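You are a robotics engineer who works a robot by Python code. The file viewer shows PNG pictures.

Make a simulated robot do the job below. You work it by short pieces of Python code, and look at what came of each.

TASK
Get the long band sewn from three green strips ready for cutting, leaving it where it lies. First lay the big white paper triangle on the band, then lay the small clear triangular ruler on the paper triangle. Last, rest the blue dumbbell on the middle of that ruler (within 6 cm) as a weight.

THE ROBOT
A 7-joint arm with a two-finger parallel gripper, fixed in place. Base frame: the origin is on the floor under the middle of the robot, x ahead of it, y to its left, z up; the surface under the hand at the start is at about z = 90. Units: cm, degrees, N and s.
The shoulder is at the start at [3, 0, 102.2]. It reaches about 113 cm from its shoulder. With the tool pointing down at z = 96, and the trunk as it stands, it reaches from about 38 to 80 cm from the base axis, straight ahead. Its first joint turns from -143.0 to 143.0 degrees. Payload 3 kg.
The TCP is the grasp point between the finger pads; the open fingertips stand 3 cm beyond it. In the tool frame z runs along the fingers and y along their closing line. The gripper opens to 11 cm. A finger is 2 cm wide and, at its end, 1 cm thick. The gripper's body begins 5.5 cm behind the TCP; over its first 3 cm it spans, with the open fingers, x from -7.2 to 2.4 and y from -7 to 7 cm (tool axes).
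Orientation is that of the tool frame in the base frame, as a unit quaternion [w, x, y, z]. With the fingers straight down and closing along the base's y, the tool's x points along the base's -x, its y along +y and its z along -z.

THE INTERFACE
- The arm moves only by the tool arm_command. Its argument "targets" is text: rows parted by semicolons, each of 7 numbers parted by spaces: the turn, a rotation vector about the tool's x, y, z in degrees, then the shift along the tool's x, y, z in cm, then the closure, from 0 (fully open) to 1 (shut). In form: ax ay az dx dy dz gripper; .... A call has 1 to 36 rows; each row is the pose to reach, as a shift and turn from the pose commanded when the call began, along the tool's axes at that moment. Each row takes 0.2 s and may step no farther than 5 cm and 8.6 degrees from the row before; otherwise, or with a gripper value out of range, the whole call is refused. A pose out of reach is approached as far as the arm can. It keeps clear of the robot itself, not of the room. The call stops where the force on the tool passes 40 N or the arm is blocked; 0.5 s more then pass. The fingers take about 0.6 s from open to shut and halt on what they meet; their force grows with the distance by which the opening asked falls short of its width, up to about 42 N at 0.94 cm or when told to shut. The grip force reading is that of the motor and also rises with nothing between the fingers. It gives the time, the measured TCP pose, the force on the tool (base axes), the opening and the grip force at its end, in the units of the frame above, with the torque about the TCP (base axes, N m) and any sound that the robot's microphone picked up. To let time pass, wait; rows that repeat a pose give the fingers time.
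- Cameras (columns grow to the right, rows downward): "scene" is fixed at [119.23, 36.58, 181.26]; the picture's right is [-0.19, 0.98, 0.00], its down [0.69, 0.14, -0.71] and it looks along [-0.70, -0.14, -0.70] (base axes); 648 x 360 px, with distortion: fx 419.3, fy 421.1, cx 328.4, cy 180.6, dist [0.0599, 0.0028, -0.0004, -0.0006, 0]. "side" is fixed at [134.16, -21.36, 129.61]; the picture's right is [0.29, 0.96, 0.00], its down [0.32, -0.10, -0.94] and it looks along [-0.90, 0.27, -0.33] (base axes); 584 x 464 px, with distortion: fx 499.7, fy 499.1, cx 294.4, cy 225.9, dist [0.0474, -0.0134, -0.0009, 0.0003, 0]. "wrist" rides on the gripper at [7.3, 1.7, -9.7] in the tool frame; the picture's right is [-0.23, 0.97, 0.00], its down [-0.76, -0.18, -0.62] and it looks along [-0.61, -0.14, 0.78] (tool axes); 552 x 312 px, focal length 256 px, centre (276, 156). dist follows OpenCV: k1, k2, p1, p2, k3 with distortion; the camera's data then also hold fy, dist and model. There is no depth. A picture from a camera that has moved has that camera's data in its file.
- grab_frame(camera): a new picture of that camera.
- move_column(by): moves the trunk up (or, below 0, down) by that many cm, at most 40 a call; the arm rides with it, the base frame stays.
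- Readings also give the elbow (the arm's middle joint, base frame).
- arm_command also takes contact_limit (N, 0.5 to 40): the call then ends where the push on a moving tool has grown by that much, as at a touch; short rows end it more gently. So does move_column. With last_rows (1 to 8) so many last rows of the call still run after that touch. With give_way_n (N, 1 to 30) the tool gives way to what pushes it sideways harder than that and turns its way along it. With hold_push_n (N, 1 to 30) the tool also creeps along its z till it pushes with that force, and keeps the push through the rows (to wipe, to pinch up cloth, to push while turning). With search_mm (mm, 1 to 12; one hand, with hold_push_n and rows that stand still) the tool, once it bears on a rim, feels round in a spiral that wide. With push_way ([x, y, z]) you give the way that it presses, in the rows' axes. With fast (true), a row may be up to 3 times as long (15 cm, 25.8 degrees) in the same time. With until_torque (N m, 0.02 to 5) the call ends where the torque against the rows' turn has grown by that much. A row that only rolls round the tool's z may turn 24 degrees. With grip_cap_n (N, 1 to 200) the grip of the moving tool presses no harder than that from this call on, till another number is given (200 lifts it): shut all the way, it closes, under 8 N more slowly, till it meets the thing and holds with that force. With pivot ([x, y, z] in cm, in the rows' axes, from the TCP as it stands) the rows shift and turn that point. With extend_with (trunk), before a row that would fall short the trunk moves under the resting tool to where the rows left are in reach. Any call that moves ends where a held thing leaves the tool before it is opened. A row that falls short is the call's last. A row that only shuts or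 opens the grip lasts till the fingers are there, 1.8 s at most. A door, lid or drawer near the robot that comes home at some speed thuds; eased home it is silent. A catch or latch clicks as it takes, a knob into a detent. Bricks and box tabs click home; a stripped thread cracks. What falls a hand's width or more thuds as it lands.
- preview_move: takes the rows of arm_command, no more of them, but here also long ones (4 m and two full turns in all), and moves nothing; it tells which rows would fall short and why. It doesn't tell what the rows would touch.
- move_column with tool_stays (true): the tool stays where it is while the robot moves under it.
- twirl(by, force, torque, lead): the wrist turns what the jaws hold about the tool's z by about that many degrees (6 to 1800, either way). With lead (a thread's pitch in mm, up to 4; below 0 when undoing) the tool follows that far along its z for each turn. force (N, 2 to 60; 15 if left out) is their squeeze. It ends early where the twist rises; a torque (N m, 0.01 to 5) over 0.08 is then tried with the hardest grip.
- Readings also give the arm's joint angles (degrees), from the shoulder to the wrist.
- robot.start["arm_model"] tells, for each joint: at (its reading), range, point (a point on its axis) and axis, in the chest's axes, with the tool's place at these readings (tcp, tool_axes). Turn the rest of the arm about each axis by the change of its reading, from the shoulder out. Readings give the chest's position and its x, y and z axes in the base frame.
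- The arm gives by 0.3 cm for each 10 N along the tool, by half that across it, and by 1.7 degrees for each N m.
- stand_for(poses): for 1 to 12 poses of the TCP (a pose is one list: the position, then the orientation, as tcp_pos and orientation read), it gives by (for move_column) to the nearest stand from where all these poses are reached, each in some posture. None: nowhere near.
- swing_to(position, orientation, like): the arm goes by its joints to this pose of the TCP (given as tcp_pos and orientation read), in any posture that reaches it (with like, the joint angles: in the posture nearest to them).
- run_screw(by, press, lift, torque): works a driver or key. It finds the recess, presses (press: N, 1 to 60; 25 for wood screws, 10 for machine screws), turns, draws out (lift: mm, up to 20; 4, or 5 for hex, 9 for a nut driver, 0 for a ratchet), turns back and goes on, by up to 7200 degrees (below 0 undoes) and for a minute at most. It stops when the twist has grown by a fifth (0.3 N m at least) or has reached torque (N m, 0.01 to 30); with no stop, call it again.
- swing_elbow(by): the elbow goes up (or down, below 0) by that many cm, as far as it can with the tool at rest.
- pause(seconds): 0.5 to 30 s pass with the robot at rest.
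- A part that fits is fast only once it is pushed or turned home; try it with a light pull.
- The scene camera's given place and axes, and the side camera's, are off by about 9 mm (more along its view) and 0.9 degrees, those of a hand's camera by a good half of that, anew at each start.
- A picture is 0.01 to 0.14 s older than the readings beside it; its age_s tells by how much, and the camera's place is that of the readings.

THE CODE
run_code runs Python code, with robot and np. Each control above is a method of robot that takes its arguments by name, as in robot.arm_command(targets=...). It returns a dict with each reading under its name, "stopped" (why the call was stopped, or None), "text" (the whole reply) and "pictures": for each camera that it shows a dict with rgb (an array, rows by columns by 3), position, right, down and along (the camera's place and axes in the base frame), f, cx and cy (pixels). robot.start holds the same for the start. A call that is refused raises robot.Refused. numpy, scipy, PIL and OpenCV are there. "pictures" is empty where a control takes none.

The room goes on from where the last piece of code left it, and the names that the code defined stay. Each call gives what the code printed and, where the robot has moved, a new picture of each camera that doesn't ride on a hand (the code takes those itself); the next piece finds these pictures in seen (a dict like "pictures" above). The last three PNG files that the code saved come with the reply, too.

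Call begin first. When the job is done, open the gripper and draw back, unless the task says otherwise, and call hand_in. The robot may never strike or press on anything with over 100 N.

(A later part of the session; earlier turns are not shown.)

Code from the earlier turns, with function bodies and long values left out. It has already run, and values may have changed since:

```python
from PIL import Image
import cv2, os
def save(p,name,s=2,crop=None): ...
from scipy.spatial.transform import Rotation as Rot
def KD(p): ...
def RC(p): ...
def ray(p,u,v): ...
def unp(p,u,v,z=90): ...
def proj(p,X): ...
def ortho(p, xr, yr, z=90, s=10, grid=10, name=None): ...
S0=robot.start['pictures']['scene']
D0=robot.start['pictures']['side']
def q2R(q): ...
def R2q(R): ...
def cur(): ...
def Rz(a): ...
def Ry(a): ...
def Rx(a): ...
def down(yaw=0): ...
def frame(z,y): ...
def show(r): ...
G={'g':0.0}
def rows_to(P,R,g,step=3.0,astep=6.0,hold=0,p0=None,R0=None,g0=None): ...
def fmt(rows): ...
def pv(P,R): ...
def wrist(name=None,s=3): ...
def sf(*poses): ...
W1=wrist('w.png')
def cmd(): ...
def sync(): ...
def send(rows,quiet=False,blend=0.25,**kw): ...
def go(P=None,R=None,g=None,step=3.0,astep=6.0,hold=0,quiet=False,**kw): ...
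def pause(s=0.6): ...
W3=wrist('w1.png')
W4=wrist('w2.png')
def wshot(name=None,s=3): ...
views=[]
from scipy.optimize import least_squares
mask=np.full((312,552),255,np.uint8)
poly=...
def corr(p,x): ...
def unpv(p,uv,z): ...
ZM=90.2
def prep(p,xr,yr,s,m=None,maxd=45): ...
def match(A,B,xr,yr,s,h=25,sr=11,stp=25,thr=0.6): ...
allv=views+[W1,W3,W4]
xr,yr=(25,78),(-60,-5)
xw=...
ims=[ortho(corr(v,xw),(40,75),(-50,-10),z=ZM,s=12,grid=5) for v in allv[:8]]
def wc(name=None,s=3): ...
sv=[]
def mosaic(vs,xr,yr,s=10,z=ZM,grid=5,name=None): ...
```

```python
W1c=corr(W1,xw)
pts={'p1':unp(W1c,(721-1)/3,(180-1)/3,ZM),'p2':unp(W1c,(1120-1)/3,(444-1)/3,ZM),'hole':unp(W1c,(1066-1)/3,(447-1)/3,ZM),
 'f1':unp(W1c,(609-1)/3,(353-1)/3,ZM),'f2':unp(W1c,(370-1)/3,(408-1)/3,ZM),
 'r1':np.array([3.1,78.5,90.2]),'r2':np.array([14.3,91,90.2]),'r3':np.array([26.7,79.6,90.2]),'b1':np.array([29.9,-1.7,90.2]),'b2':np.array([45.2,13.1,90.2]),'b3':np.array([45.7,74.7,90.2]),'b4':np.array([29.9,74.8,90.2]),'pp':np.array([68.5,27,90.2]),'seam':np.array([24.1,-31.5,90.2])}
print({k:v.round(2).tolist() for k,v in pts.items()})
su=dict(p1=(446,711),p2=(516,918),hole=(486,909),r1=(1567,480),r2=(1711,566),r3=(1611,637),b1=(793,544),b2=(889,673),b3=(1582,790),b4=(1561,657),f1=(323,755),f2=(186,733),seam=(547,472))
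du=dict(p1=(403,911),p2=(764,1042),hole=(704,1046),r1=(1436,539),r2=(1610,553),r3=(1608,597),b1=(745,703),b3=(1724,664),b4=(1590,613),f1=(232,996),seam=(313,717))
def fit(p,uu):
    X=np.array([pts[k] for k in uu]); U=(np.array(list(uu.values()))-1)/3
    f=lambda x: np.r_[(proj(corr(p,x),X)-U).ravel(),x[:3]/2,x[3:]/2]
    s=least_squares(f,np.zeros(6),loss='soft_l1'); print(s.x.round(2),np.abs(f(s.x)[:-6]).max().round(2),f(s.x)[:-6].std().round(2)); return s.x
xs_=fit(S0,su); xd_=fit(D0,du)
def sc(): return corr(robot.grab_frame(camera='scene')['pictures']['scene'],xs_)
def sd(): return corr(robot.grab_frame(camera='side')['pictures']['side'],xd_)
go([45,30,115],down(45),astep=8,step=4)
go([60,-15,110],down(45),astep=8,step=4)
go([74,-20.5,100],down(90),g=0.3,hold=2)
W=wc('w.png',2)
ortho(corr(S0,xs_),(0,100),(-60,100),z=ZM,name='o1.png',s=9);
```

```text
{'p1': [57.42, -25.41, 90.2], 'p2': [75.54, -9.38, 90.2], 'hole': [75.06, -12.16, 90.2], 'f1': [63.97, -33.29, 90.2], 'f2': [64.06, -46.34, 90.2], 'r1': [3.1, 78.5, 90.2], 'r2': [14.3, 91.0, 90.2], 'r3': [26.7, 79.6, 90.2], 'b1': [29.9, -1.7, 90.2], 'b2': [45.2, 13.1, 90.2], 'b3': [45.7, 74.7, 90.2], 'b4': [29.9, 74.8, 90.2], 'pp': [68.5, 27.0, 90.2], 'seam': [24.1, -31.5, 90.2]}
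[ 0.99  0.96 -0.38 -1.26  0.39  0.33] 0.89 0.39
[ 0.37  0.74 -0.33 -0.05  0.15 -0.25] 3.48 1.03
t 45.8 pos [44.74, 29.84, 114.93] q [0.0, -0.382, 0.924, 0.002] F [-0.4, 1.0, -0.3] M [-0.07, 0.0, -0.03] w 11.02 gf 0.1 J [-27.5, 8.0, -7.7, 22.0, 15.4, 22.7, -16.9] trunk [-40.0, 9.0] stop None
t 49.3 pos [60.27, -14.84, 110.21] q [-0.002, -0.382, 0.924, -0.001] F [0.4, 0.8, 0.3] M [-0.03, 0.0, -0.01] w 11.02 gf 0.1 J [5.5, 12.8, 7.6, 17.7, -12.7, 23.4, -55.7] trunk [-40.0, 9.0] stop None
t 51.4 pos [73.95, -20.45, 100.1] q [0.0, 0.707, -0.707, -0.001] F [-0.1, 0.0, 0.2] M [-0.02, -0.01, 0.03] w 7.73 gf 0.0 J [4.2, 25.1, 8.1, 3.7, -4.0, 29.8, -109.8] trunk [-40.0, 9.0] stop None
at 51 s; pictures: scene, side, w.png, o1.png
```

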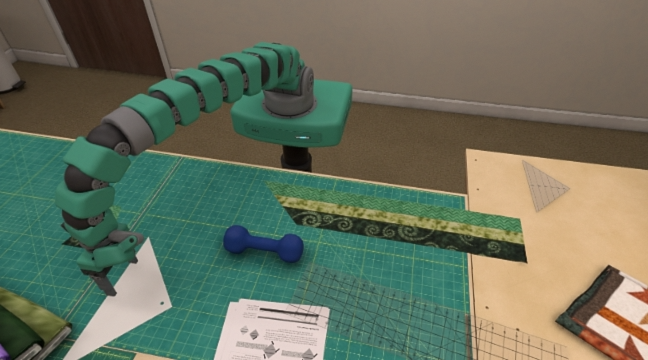

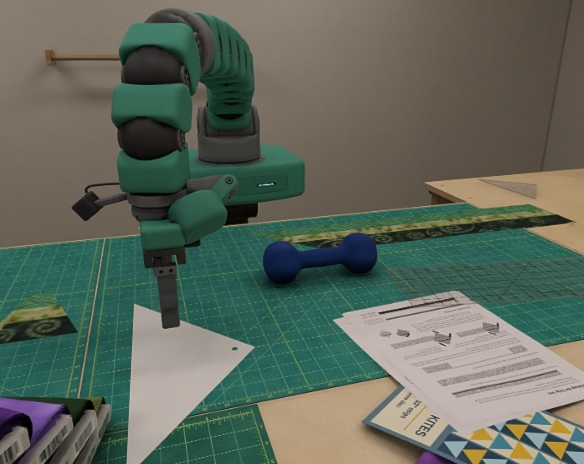

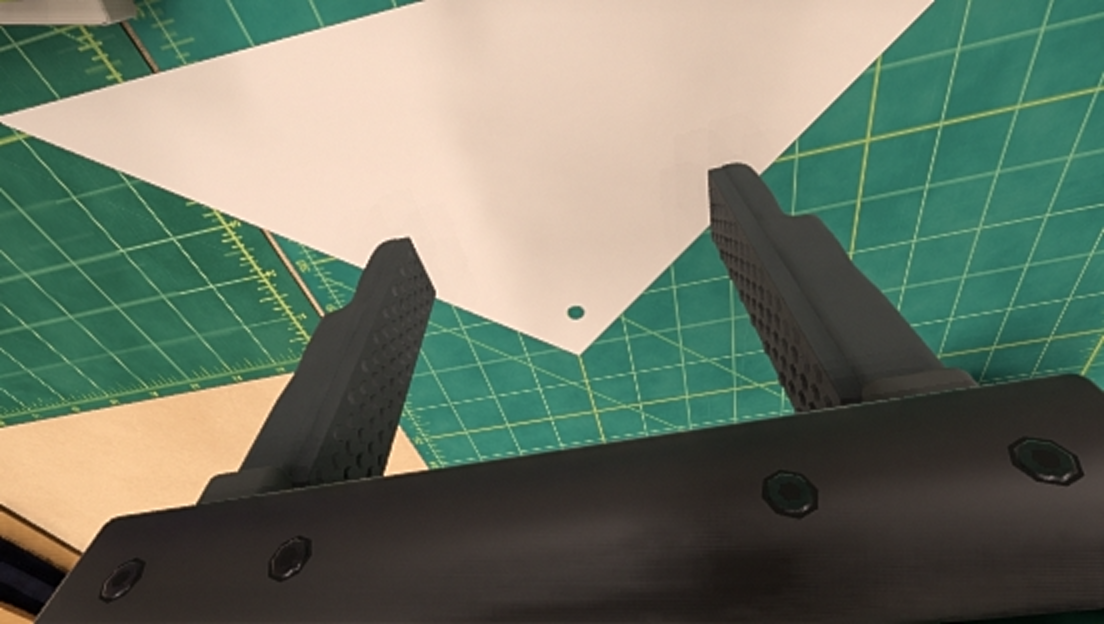

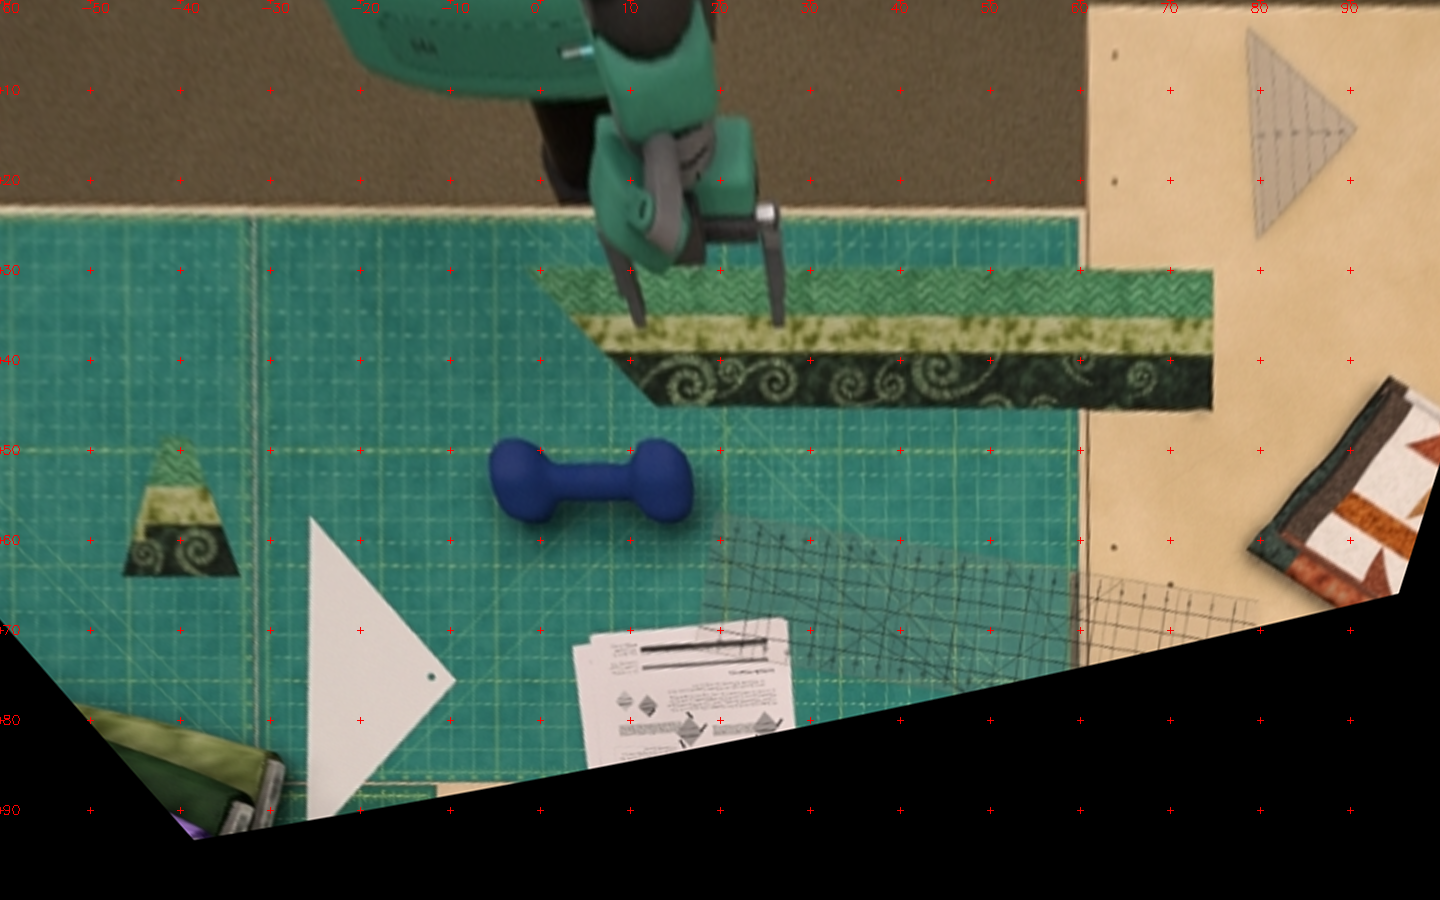

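```python
go([74,-20.5,94.5],down(90),hold=2)
r=go([74,-20.5,92.5],down(90),step=0.12,contact_limit=2.0)
pause()
Wa=wc()
p,R=cmd()
r=go(p+[-4,0,0],R,step=0.5,hold_push_n=4)
pause()
Wb=wc('w.png',2)
Image.fromarray(np.hstack([ortho(w,(55,95),(-35,0),z=ZM,s=15,grid=5) for w in (Wa,Wb)])).save('o1.png')
```

```text
t 52.2 pos [74.03, -20.4, 94.46] q [0.0, 0.707, -0.707, -0.001] F [1.9, 0.9, 0.7] M [-0.01, -0.02, 0.01] w 7.73 gf 0.1 J [4.4, 26.2, 8.0, 4.5, -3.1, 27.7, -109.8] trunk [-40.0, 9.0] stop None
t 55.2 pos [74.15, -20.47, 93.27] q [0.0, -0.707, 0.708, 0.0] F [0.4, -0.2, 0.7] M [0.01, 0.02, 0.0] w 7.73 gf 0.0 J [4.5, 26.6, 8.0, 4.5, -2.8, 27.2, -109.8] trunk [-39.9, 9.1] stop stopped in row 13: the force on the tool changed by as much as was asked; the commanded pose now lies on the row's line, as far along as the tool got
pos [74.15, -20.47, 93.27] meanF [0.38, 0.1, 0.74] M [0.08, 0.03, 0.0] w 7.73
t 58.1 pos [70.14, -20.52, 93.2] q [0.0, -0.707, 0.708, 0.0] F [2.8, 0.1, 4.6] M [-0.03, 0.02, 0.04] w 7.64 gf 0.1 J [5.2, 23.3, 8.7, 9.9, -6.2, 23.3, -109.3] trunk [-39.9, 9.1] stop None
pos [70.09, -20.51, 93.2] meanF [1.78, -0.03, 5.04] M [-0.06, 0.06, -0.01] w 7.65
at 59 s; pictures: scene, side, w.png, o1.png
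```

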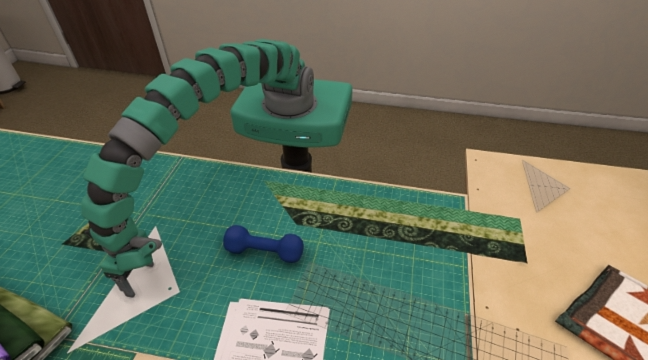

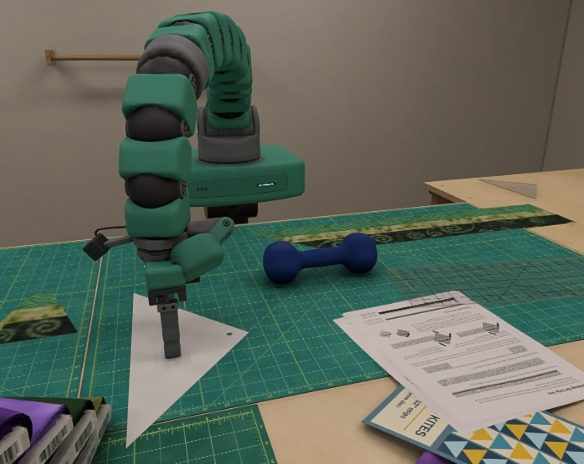

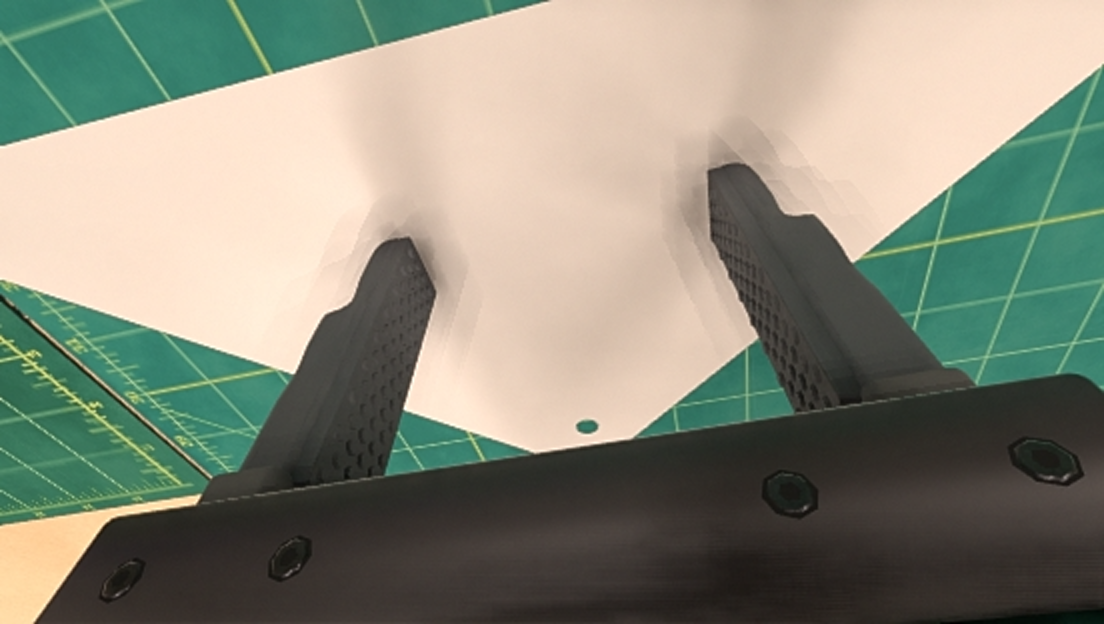

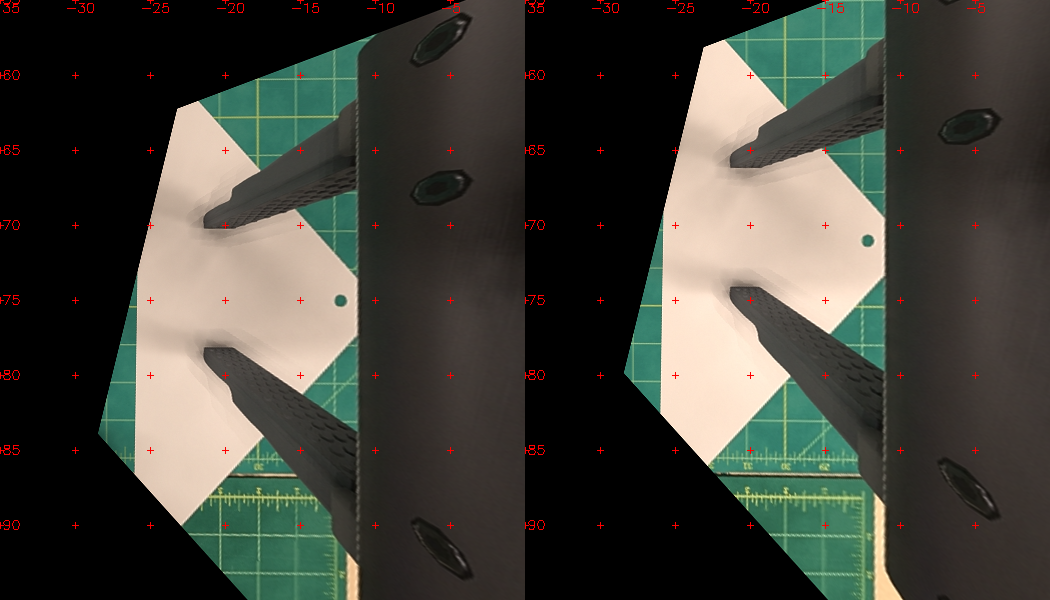

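```python
p,R=cmd()
r=go([44,-20.5,p[2]],down(90),step=1.0,hold_push_n=4)
pause()
Wb=wc('w.png',2)
p,R=cmd()
go(p+[0,0,4],down(90),step=1.5)
ortho(sc(),(10,80),(-60,30),z=ZM,name='o1.png',s=12);
```

```text
t 64.6 pos [43.91, -20.54, 93.27] q [0.0, -0.707, 0.708, 0.0] F [1.2, 1.1, 5.0] M [0.05, -0.02, -0.02] w 7.65 gf 0.1 J [24.0, 12.3, 5.5, 29.6, -20.5, 8.5, -101.9] trunk [-39.9, 9.1] stop None
pos [43.91, -20.53, 93.27] meanF [1.12, 0.48, 4.41] M [-0.02, 0.05, -0.01] w 7.65
t 66.3 pos [44.02, -20.52, 97.34] q [0.001, -0.707, 0.707, -0.001] F [0.3, -0.4, -0.4] M [0.0, 0.01, 0.02] w 7.72 gf 0.1 J [23.5, 10.6, 6.5, 29.3, -20.9, 10.6, -102.3] trunk [-39.9, 9.1] stop None
at 66 s; pictures: scene, side, w.png, o1.png
```

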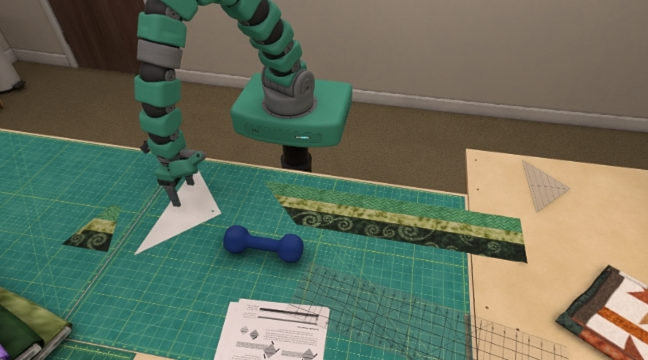

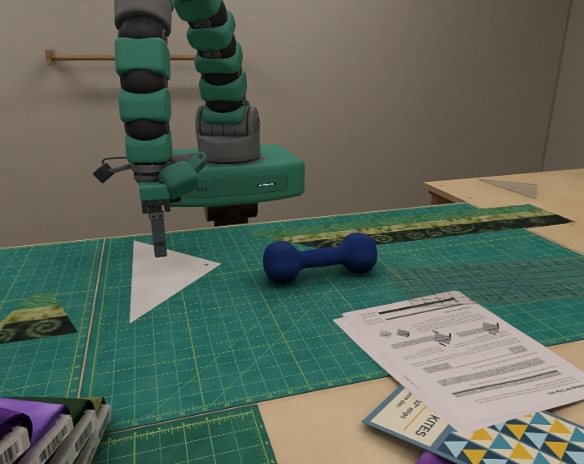

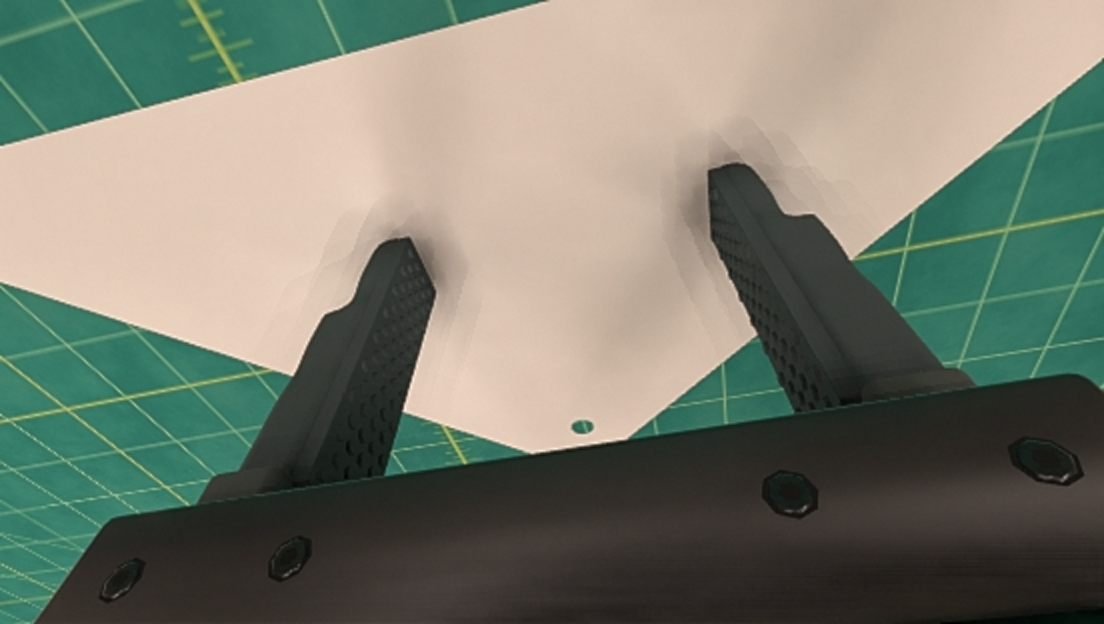

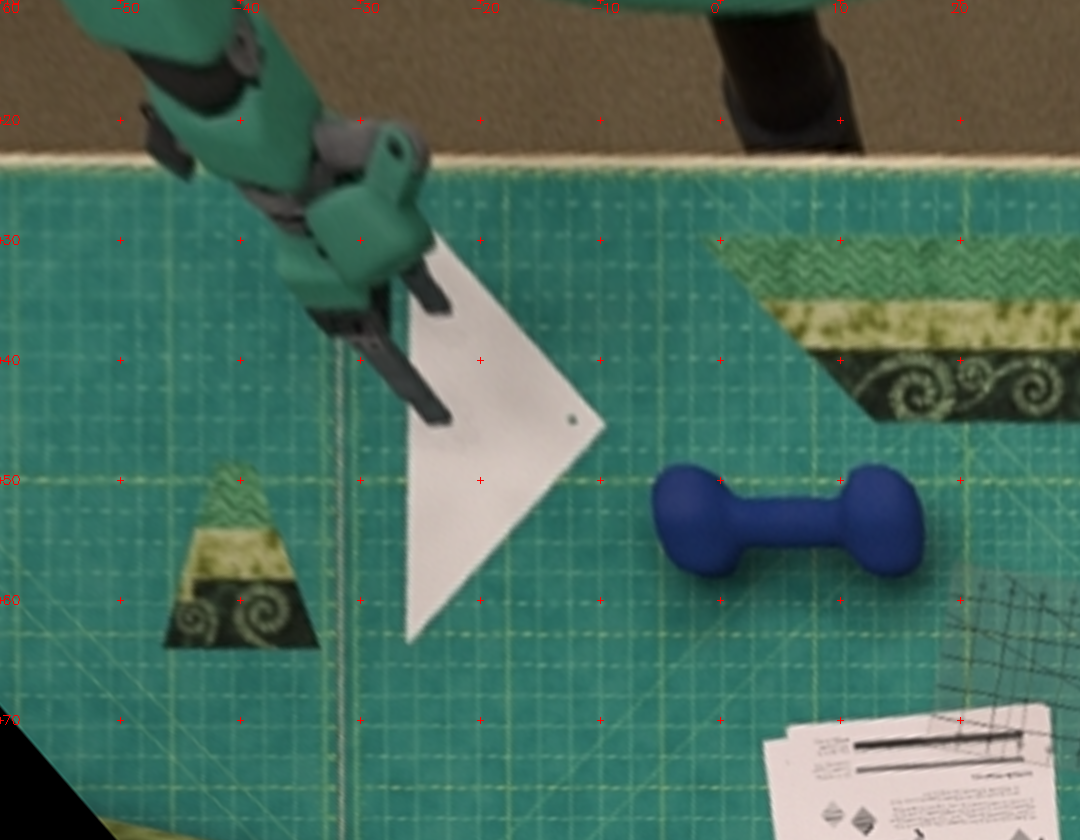

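```python
def path_rows(poses,g=None,step=10,astep=20):
    p0,R0=cmd(); rows=[]; pa,Ra=p0,R0; ends=[]
    if g is None: g=G['g']
    for P,R in poses:
        P=np.array(P,float); rv=Rot.from_matrix(Ra.T@R).as_rotvec(degrees=True)
        n=max(1,int(np.ceil(max(np.linalg.norm(P-pa)/step,np.linalg.norm(rv)/astep))))
        for i in range(1,n+1):
            Pi=pa+(P-pa)*i/n; Ri=Ra@Rot.from_rotvec(rv*i/n,degrees=True).as_matrix()
            rows.append(list(Rot.from_matrix(R0.T@Ri).as_rotvec(degrees=True))+list(R0.T@(Pi-p0))+[g])
        pa,Ra=P,R; ends.append(len(rows))
    return rows,ends
def pvp(poses,step=40,astep=60):
    rows,ends=path_rows(poses,step=step,astep=astep)
    r=robot.preview_move(targets=fmt(rows)); print(ends,r['text']); return r
def H(yaw=0,pitch=0,up=1): # level hand, fingers along yaw, pitched down, closing vertically
    return Rz(yaw)@Ry(pitch)@frame([1,0,0],[0,0,up])
for up in (1,-1):
    print('up',up)
    r=pvp([([40,-35,110],down(-90*up) if up==-1 else down(-90)),([35,-40,110],H(0,45,up)),([20,-40,105],H(0,0,up)),([10,-35,100],H(0,0,up)),([10,-35,90.3],H(0,0,up)),([17.5,-35,90.3],H(0,0,up))])
print(r.keys())
print(H(0,90,1).round(2), down(-90).round(2))
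```

```text
up 1
[3, 4, 5, 6, 7, 8] every row is in reach
up -1
[1, 2, 3, 4, 5, 6] would fall short: row 3, 4, 5, 6 (row 3: joint 3, 7 at its end (1 is at the shoulder); short by 12.3 cm and 36.0 degrees; another posture of the arm reaches the last pose; with extend_with the robot looks for a place from which the rows are in reach)
dict_keys(['stopped', 'text', 'would fall short', 'pictures'])
[[ 0.  1.  0.]
 [ 1.  0.  0.]
 [ 0.  0. -1.]] [[-0.  1.  0.]
 [ 1.  0.  0.]
 [ 0.  0. -1.]]
at 66 s; pictures: scene, side
```

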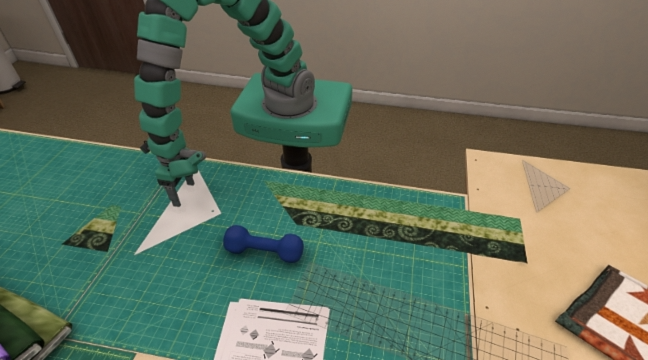

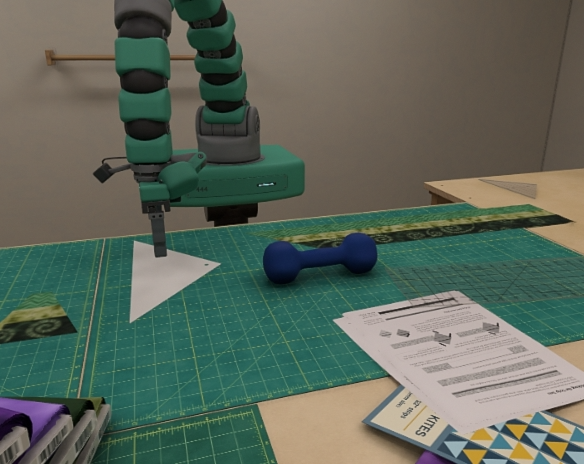

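```python
pre=[([44,-25,100],down(0)),([40,-35,110],down(-90)),([35,-40,110],H(0,45)),([20,-40,105],H(0,0)),([10,-35,90.3],H(0,0)),([17.5,-35,90.3],H(0,0)),([17.5,-35,100],H(0,0))]
for name,post in dict(
 a=[([55,-30,108],H(0,0)),([65,0,108],H(0,0)),([55,35,108],H(0,0)),([28,38,100],H(0,10)),([28,38,93],H(0,10)),([20,38,93],H(0,10))],
 b=[([45,-35,112],H(-20,20)),([60,0,112],H(0,20)),([45,35,112],H(20,20)),([28,38,100],H(0,10)),([28,38,93],H(0,10)),([20,38,93],H(0,10))],
 c=[([45,-35,112],H(-20,20)),([60,0,112],H(0,20)),([45,35,112],H(20,20)),([28,32,100],H(0,15)),([28,32,93],H(0,15)),([20,32,93],H(0,15))],
 ).items():
    print(name); pvp(pre+post)
```

```text
a
[2, 4, 5, 6, 7, 8, 9, 10, 11, 12, 13, 14, 15] would fall short: row 11, 12, 13, 14, 15 (row 11: joint 4 at its end (1 is at the shoulder); short by 19.3 cm and 0.0 degrees; another posture of the arm reaches the last pose; with extend_with the robot looks for a place from which the rows are in reach)
b
[2, 4, 5, 6, 7, 8, 9, 10, 11, 12, 13, 14, 15] would fall short: row 10, 11, 12, 13, 14, 15 (row 10: joint 4, 7 at its end (1 is at the shoulder); short by 6.0 cm and 68.0 degrees; another posture of the arm reaches the last pose; with extend_with the robot looks for a place from which the rows are in reach)
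c
[2, 4, 5, 6, 7, 8, 9, 10, 11, 12, 13, 14, 15] would fall short: row 10, 11, 12, 13, 14, 15 (row 10: joint 4, 7 at its end (1 is at the shoulder); short by 6.0 cm and 68.0 degrees; another posture of the arm reaches the last pose; with extend_with the robot looks for a place from which the rows are in reach)
at 66 s; pictures: scene, side
```

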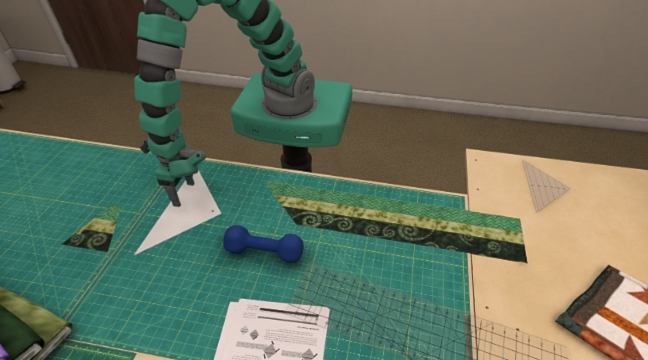

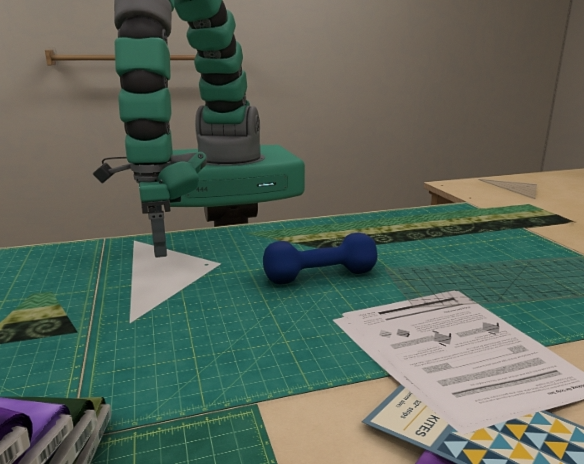

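```python
LIM=np.array(robot.start['arm_model']['range'])
def _r(ax,a):
    c,s=np.cos(np.radians(a)),np.sin(np.radians(a))
    if ax=='x': return np.array([[1,0,0],[0,c,-s],[0,s,c]])
    if ax=='y': return np.array([[c,0,s],[0,1,0],[-s,0,c]])
    return np.array([[c,-s,0],[s,c,0],[0,0,1]])
def fk(q,chest=(0.12,-0.07,110.45),pts=False):
    p=np.array(chest)+[2.94,0,0.15]; R=_r('z',-q[0]); L=[p.copy()]
    for ax,a,l in [('y',q[1],7.2)]*3+[('x',q[2],7.2)]*2+[('y',q[3],7.2)]*4+[('z',q[4],6.3)]+[('y',q[5],7.2)]*2+[('y',q[5],6.0),('z',q[6],13.5)]:
        R=R@_r(ax,a); p=p+R[:,2]*l; L.append(p.copy())
    return (p,R,np.array(L)) if pts else (p,R)
for q,P in [(robot.start['joint angles'],robot.start['tcp_pos']),([-48.7, 22.4, -16.3, 2.0, 12.4, 33.8, -3.3],[22.09, 68.05, 110.19]),([48.8, 11.8, -15.7, 19.0, 27.4, 22.3, 109.1],[51.8, -29.8, 108.0])]:
    p,R=fk(q); print(p.round(2),P,R.round(2).tolist())
print(down(0),down(85).round(2),down(-150).round(2))
```

```text
[ 52.76  22.51 112.25] [52.69, 22.59, 111.93] [[-1.0, -0.0, 0.0], [-0.0, 1.0, 0.0], [-0.0, 0.0, -1.0]]
[ 22.17  67.92 110.2 ] [22.09, 68.05, 110.19] [[-0.09, -1.0, -0.0], [-1.0, 0.09, -0.0], [0.0, 0.0, -1.0]]
[ 51.8  -30.   108.15] [51.8, -29.8, 108.0] [[0.87, 0.5, -0.0], [0.5, -0.87, -0.0], [-0.0, -0.0, -1.0]]
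[[-1.  0.  0.]
 [ 0.  1.  0.]
 [ 0.  0. -1.]] [[-0.09 -1.    0.  ]
 [-1.    0.09  0.  ]
 [ 0.    0.   -1.  ]] [[ 0.87  0.5   0.  ]
 [ 0.5  -0.87  0.  ]
 [ 0.    0.   -1.  ]]
at 66 s; pictures: none, as the robot has not moved
```

```python
def ik(P,R,q0,chest=(0.12,-0.07,110.45),w=0.002):
    q0=np.clip(np.array(q0,float),LIM[:,0]+0.01,LIM[:,1]-0.01)
    sc_=np.array([1,3,2,4,1,3,1.])
    def f(q):
        p,Rr=fk(q,chest); return np.r_[p-P,0.5*Rot.from_matrix(R.T@Rr).as_rotvec(degrees=True),w*(q-q0)*sc_]
    s=least_squares(f,q0,bounds=(LIM[:,0],LIM[:,1])); return s.x,np.linalg.norm(s.fun[:6])
rng=np.random.default_rng(0)
def sols(P,R,n=60,chest=(0.12,-0.07,110.45)):
    out=[]
    for i in range(n):
        q,e=ik(np.array(P,float),R,rng.uniform(LIM[:,0],LIM[:,1])*0.8,chest,w=0.0005)
        if e<0.1: out.append(q)
    return np.array(sorted(out,key=lambda q:(q[5]>0,q[2])))
np.set_printoptions(suppress=True,linewidth=150,precision=2)
for P,R in [([17.5,-35,90.3],H(0,0)),([28,38,93],H(0,10))]:
    s=sols(P,R,40); print(P); print(s.round(0)[::2])
```

```text
[17.5, -35, 90.3]
[[ 128.   24.  -25.   29.  -82.  -35.   79.]
 [ 121.   25.  -13.   29.  -96.  -32.   76.]
 [ 116.   25.   -6.   29. -105.  -30.   76.]
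 [  97.   26.   24.   29. -143.  -24.   89.]
 [  96.   25.   25.   29. -144.  -24.   90.]
 [ 130.   24.  -29.   29.  103.   36. -100.]
 [  96.   25.   25.   29.   36.   24.  -90.]
 [  90.   25.   34.   28.   24.   24.  -84.]
 [  88.   25.   36.   27.   21.   24.  -82.]]
[28, 38, 93]
[[ -78.   21.  -36.   30.  147.  -16.   80.]
 [ -79.   21.  -34.   30.  144.  -16.   81.]
 [ -82.   22.  -28.   31.  132.  -18.   89.]
 [ -85.   22.  -22.   31.  123.  -19.   93.]
 [ -86.   22.  -20.   31.  119.  -20.   95.]
 [ -89.   22.  -14.   31.  111.  -21.   98.]
 [ -95.   21.   -1.   32.   93.  -26.  101.]
 [ -99.   21.   10.   32.   81.  -30.   99.]
 [-100.   21.   14.   32.   77.  -32.   98.]
 [-104.   19.   29.   32.   55.  -38.   89.]
 [ -84.   22.  -23.   31.  -56.   19.  -87.]
 [ -90.   22.  -12.   31.  -72.   22.  -81.]]
at 66 s; pictures: none, as the robot has not moved
```

```python
tri=np.array([[27.5,-25.6],[63.6,-26.0],[45.4,-9.6]]); c0=np.array([45.5,-21.0])
obs={'piece':np.array([[48.6,-38.4],[48.6,-42.2],[64,-46.3],[64,-33.3]]),'band':np.array([[29.9,-1.7],[45.2,13.1],[45.2,30],[29.9,30]]),'dumb':np.array([[52.5,-3],[61,-3],[61,18],[52.5,18]])}
def dens(P): return np.vstack([np.linspace(P[i],P[(i+1)%len(P)],40) for i in range(len(P))])
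def clear(c,a):
    T=(tri-c0)@Rz(a)[:2,:2].T+c; d=dens(T)
    return {k:round(float(np.min(np.linalg.norm(d[:,None]-dens(o)[None],axis=2))),1) for k,o in obs.items()},T.round(1).tolist()
for c,a in [((45.5,-21),0),((44,-20),20),((42,-20),40),((39.5,-20),60),((37,-20.5),80),((36,-21),90.6),((35,-35),90.6),((29.2,-35),90.6)]:
    print(c,a,*clear(np.array(c),a))
go([45.5,-21,98],down(0),astep=8,quiet=True)
go([45.5,-21,96],down(-90),astep=8,hold=1)
pvp([([50,-20,108],down(-112)),([58,-23,108],H(-22,45)),([65,-26,108],H(-22,0)),([40,-45,105],H(-10,0)),([10,-38,100],H(0,0)),([17.5,-35,90.3],H(0,0)),([20,-38,100],H(0,0)),([50,-35,108],H(-10,0)),([65,0,108],H(0,0)),([50,35,108],H(10,0)),([28,38,100],H(0,10)),([28,38,93],H(0,10))],step=25,astep=40)
```

```text
(45.5, -21) 0 {'piece': 7.3, 'band': 16.2, 'dumb': 9.7} [[27.5, -25.6], [63.6, -26.0], [45.4, -9.6]]
(44, -20) 20 {'piece': 14.1, 'band': 12.5, 'dumb': 10.5} [[28.7, -30.5], [62.7, -18.5], [40.0, -9.3]]
(42, -20) 40 {'piece': 13.6, 'band': 10.7, 'dumb': 9.0} [[31.2, -35.1], [59.1, -12.2], [34.6, -11.3]]
(39.5, -20) 60 {'piece': 12.4, 'band': 12.0, 'dumb': 3.8} [[34.5, -37.9], [52.9, -6.8], [29.6, -14.4]]
(37, -20.5) 80 {'piece': 9.9, 'band': 10.8, 'dumb': 7.5} [[38.4, -39.0], [45.1, -3.5], [25.8, -18.6]]
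(36, -21) 90.6 {'piece': 7.8, 'band': 8.4, 'dumb': 11.7} [[40.8, -39.0], [40.8, -2.8], [24.6, -21.2]]
(35, -35) 90.6 {'piece': 8.8, 'band': 18.1, 'dumb': 18.8} [[39.8, -53.0], [39.8, -16.8], [23.6, -35.2]]
(29.2, -35) 90.6 {'piece': 14.6, 'band': 15.7, 'dumb': 23.1} [[34.0, -53.0], [34.0, -16.8], [17.8, -35.2]]
t 72.3 pos [45.53, -21.02, 95.82] q [-0.001, 0.706, 0.708, 0.001] F [-0.5, 0.6, -0.5] M [0.01, -0.04, -0.01] w 7.72 gf 0.0 J [36.4, 11.2, -17.7, 28.0, 49.0, 13.3, 33.7] trunk [-39.9, 9.1] stop None
[1, 3, 5, 7, 9, 10, 11, 13, 15, 17, 18, 19] would fall short: row 14, 15, 16, 17, 18, 19 (row 14: joint 4 at its end (1 is at the shoulder); short by 12.5 cm and 4.0 degrees; another posture of the arm reaches the last pose; with extend_with the robot looks for a place from which the rows are in reach)
at 72 s; pictures: scene, side
```

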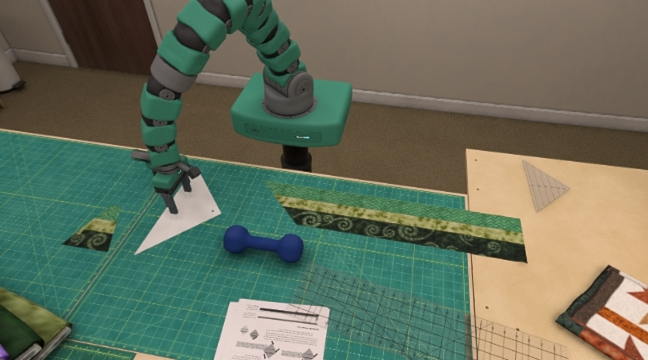

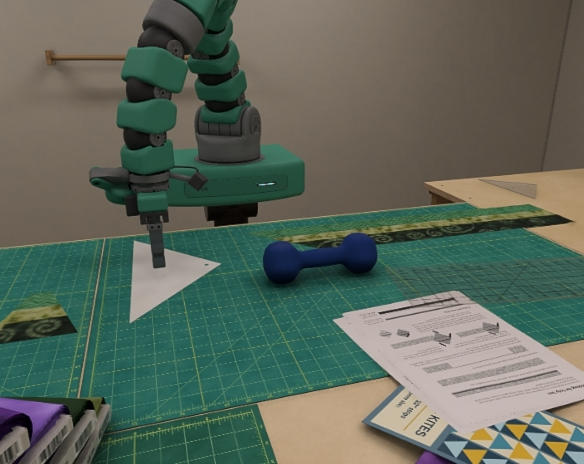

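```python
def gop(poses,step=1.0,astep=3.0,g=None,hold=0,**kw):
    rows,_=path_rows(poses,g=g,step=step,astep=astep)
    rows+=[rows[-1]]*hold
    assert len(rows)<=36,len(rows)
    return send(rows,**kw)
go([45.5,-21,94],down(-90),hold=1)
r=go([45.5,-21,92.5],down(-90),step=0.12,contact_limit=2.0)
z=cmd()[0][2]
go(hold=3,hold_push_n=3.5)
z=cmd()[0][2]
gop([([43.5,-21,z],down(-70)),([41,-21.3,z],down(-45))],step=0.6,astep=2.0,hold_push_n=3.5)
pause()
ortho(sc(),(10,80),(-60,30),z=ZM,name='o1.png',s=12);
W=wc('w.png',2)
```

```text
t 73.2 pos [45.42, -21.06, 93.96] q [0.0, 0.706, 0.708, 0.0] F [0.1, 0.4, -0.2] M [0.0, 0.04, 0.01] w 7.72 gf 0.1 J [36.4, 12.0, -17.9, 28.1, 51.3, 12.5, 31.6] trunk [-39.9, 9.1] stop None
t 75.2 pos [45.49, -21.04, 93.19] q [-0.001, 0.706, 0.708, 0.001] F [0.5, 0.2, 0.0] M [0.01, 0.0, 0.04] w 7.72 gf 0.1 J [36.2, 12.3, -17.7, 28.1, 51.3, 12.2, 31.6] trunk [-40.0, 9.0] stop stopped in row 7: the force on the tool changed by as much as was asked; the commanded pose now lies on the row's line, as far along as the tool got
t 76.2 pos [45.49, -21.01, 93.19] q [0.0, 0.706, 0.708, 0.0] F [-1.0, 0.1, 2.8] M [-0.01, -0.02, 0.01] w 7.72 gf 0.0 J [36.1, 12.3, -17.7, 28.2, 51.3, 12.2, 31.6] trunk [-40.0, 9.0] stop None
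t 81.1 pos [41.17, -21.12, 93.3] q [0.002, 0.384, 0.923, 0.0] F [1.3, 1.9, 6.3] M [0.01, 0.02, -0.1] w 7.71 gf 0.0 J [31.9, 11.5, -7.4, 31.0, 31.7, 7.8, -7.7] trunk [-40.0, 9.0] stop None
pos [41.17, -21.13, 93.3] meanF [1.03, 1.73, 5.29] M [-0.01, 0.03, -0.07] w 7.71
at 82 s; pictures: scene, side, o1.png, w.png
```

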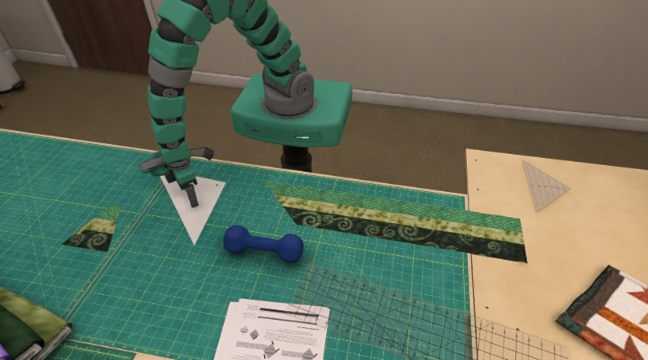

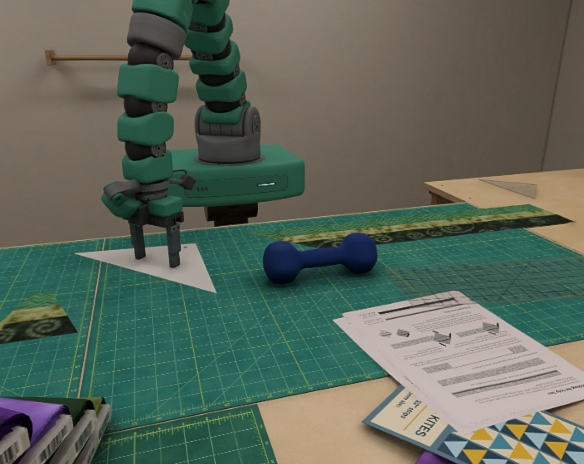

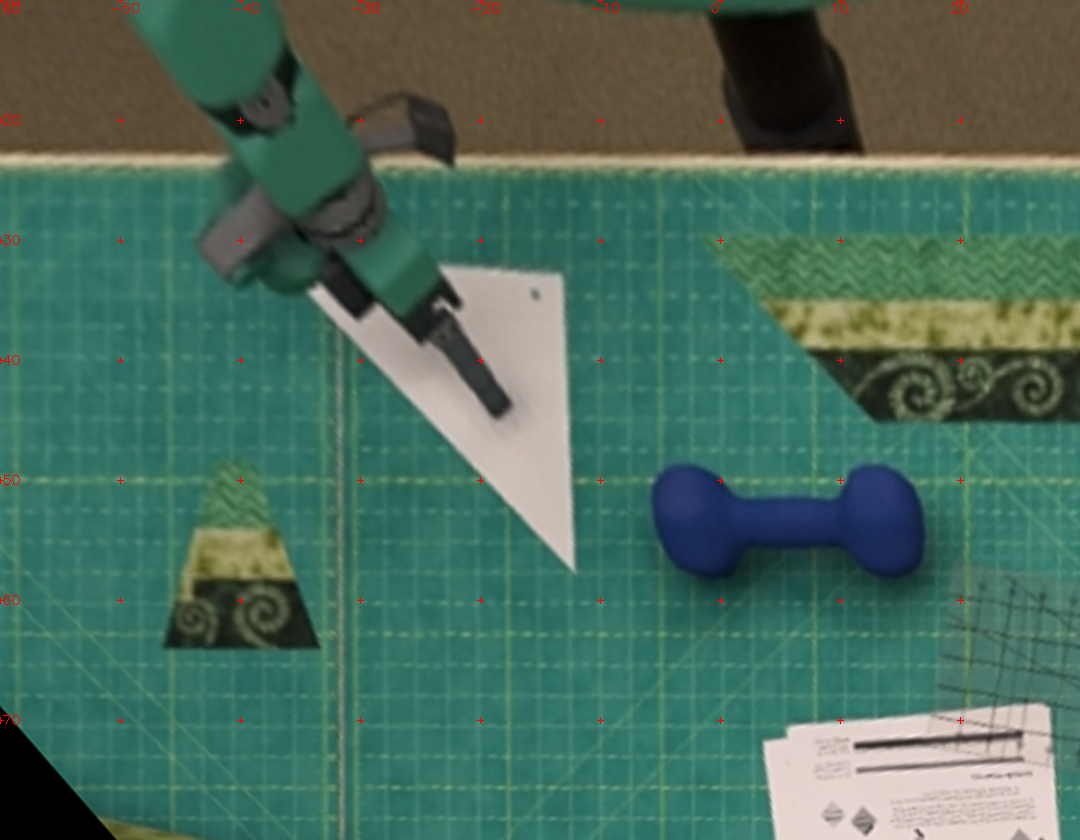

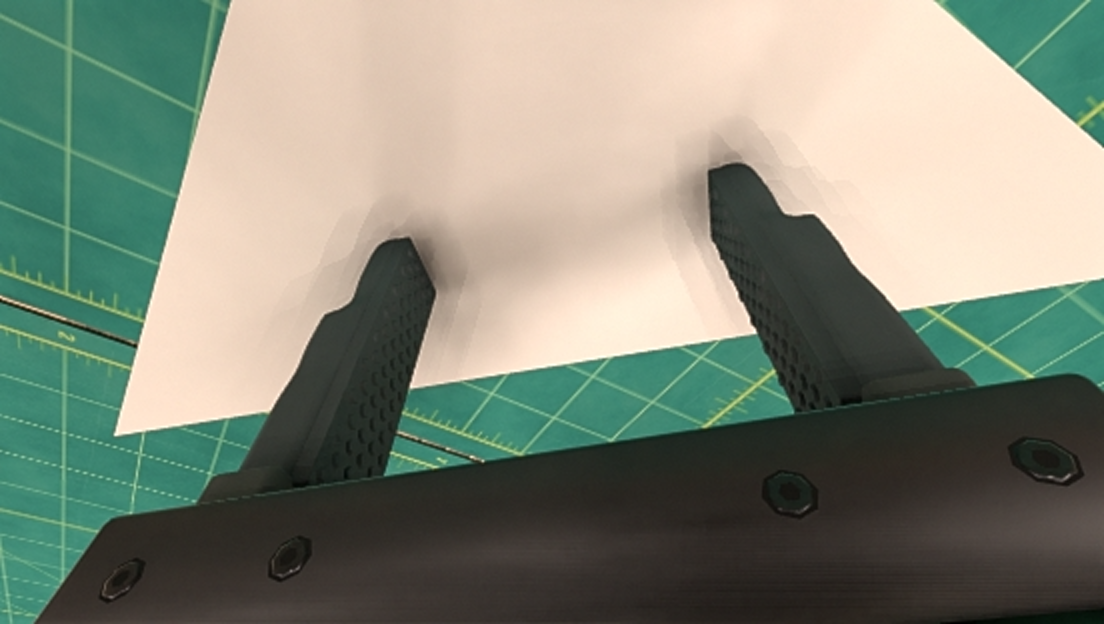

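```python
z=cmd()[0][2]
gop([([39,-23,z],down(-30)),([36.5,-26,z],down(0.6))],step=0.6,astep=2.0,hold_push_n=3.5)
z=cmd()[0][2]
gop([([35.5,-36,z],down(0.6)),([29.5,-36,z],down(0.6))],step=0.7,astep=2.0,hold_push_n=3.5)
pause()
p,R=cmd()
go(p+[0,0,1.5],R,step=0.4,quiet=True)
go([24,-38,108],down(0),g=0,hold=1)
ortho(sc(),(10,80),(-60,30),z=ZM,name='o1.png',s=12);
W=wc('w.png',2)
ortho(W,(10,45),(-60,-10),z=ZM,name='o2.png',s=20,grid=5);
```

```text
t 86.9 pos [36.27, -26.1, 93.16] q [-0.001, -0.004, 1.0, 0.0] F [0.1, 1.6, 3.4] M [0.0, -0.02, 0.0] w 7.71 gf 0.1 J [38.4, 11.2, -1.0, 31.7, 4.9, 6.5, -42.3] trunk [-40.0, 9.0] stop None
t 92.2 pos [29.55, -36.12, 93.24] q [-0.001, -0.007, 1.0, 0.0] F [0.7, 0.2, 2.3] M [-0.04, -0.02, 0.03] w 7.71 gf 0.1 J [53.1, 12.0, 1.1, 30.2, -4.6, 7.7, -51.0] trunk [-40.0, 9.0] stop None
pos [29.55, -36.12, 93.24] meanF [1.15, 0.46, 3.13] M [0.0, -0.03, -0.02] w 7.71
t 96.2 pos [24.03, -37.98, 107.95] q [0.0, -0.003, 1.0, 0.002] F [0.3, 0.5, 0.8] M [0.0, -0.02, 0.03] w 10.99 gf 0.0 J [59.2, 6.1, 3.6, 28.9, -9.3, 15.6, -55.4] trunk [-40.0, 9.0] stop None
at 96 s; pictures: scene, side, o1.png, w.png, o2.png
```

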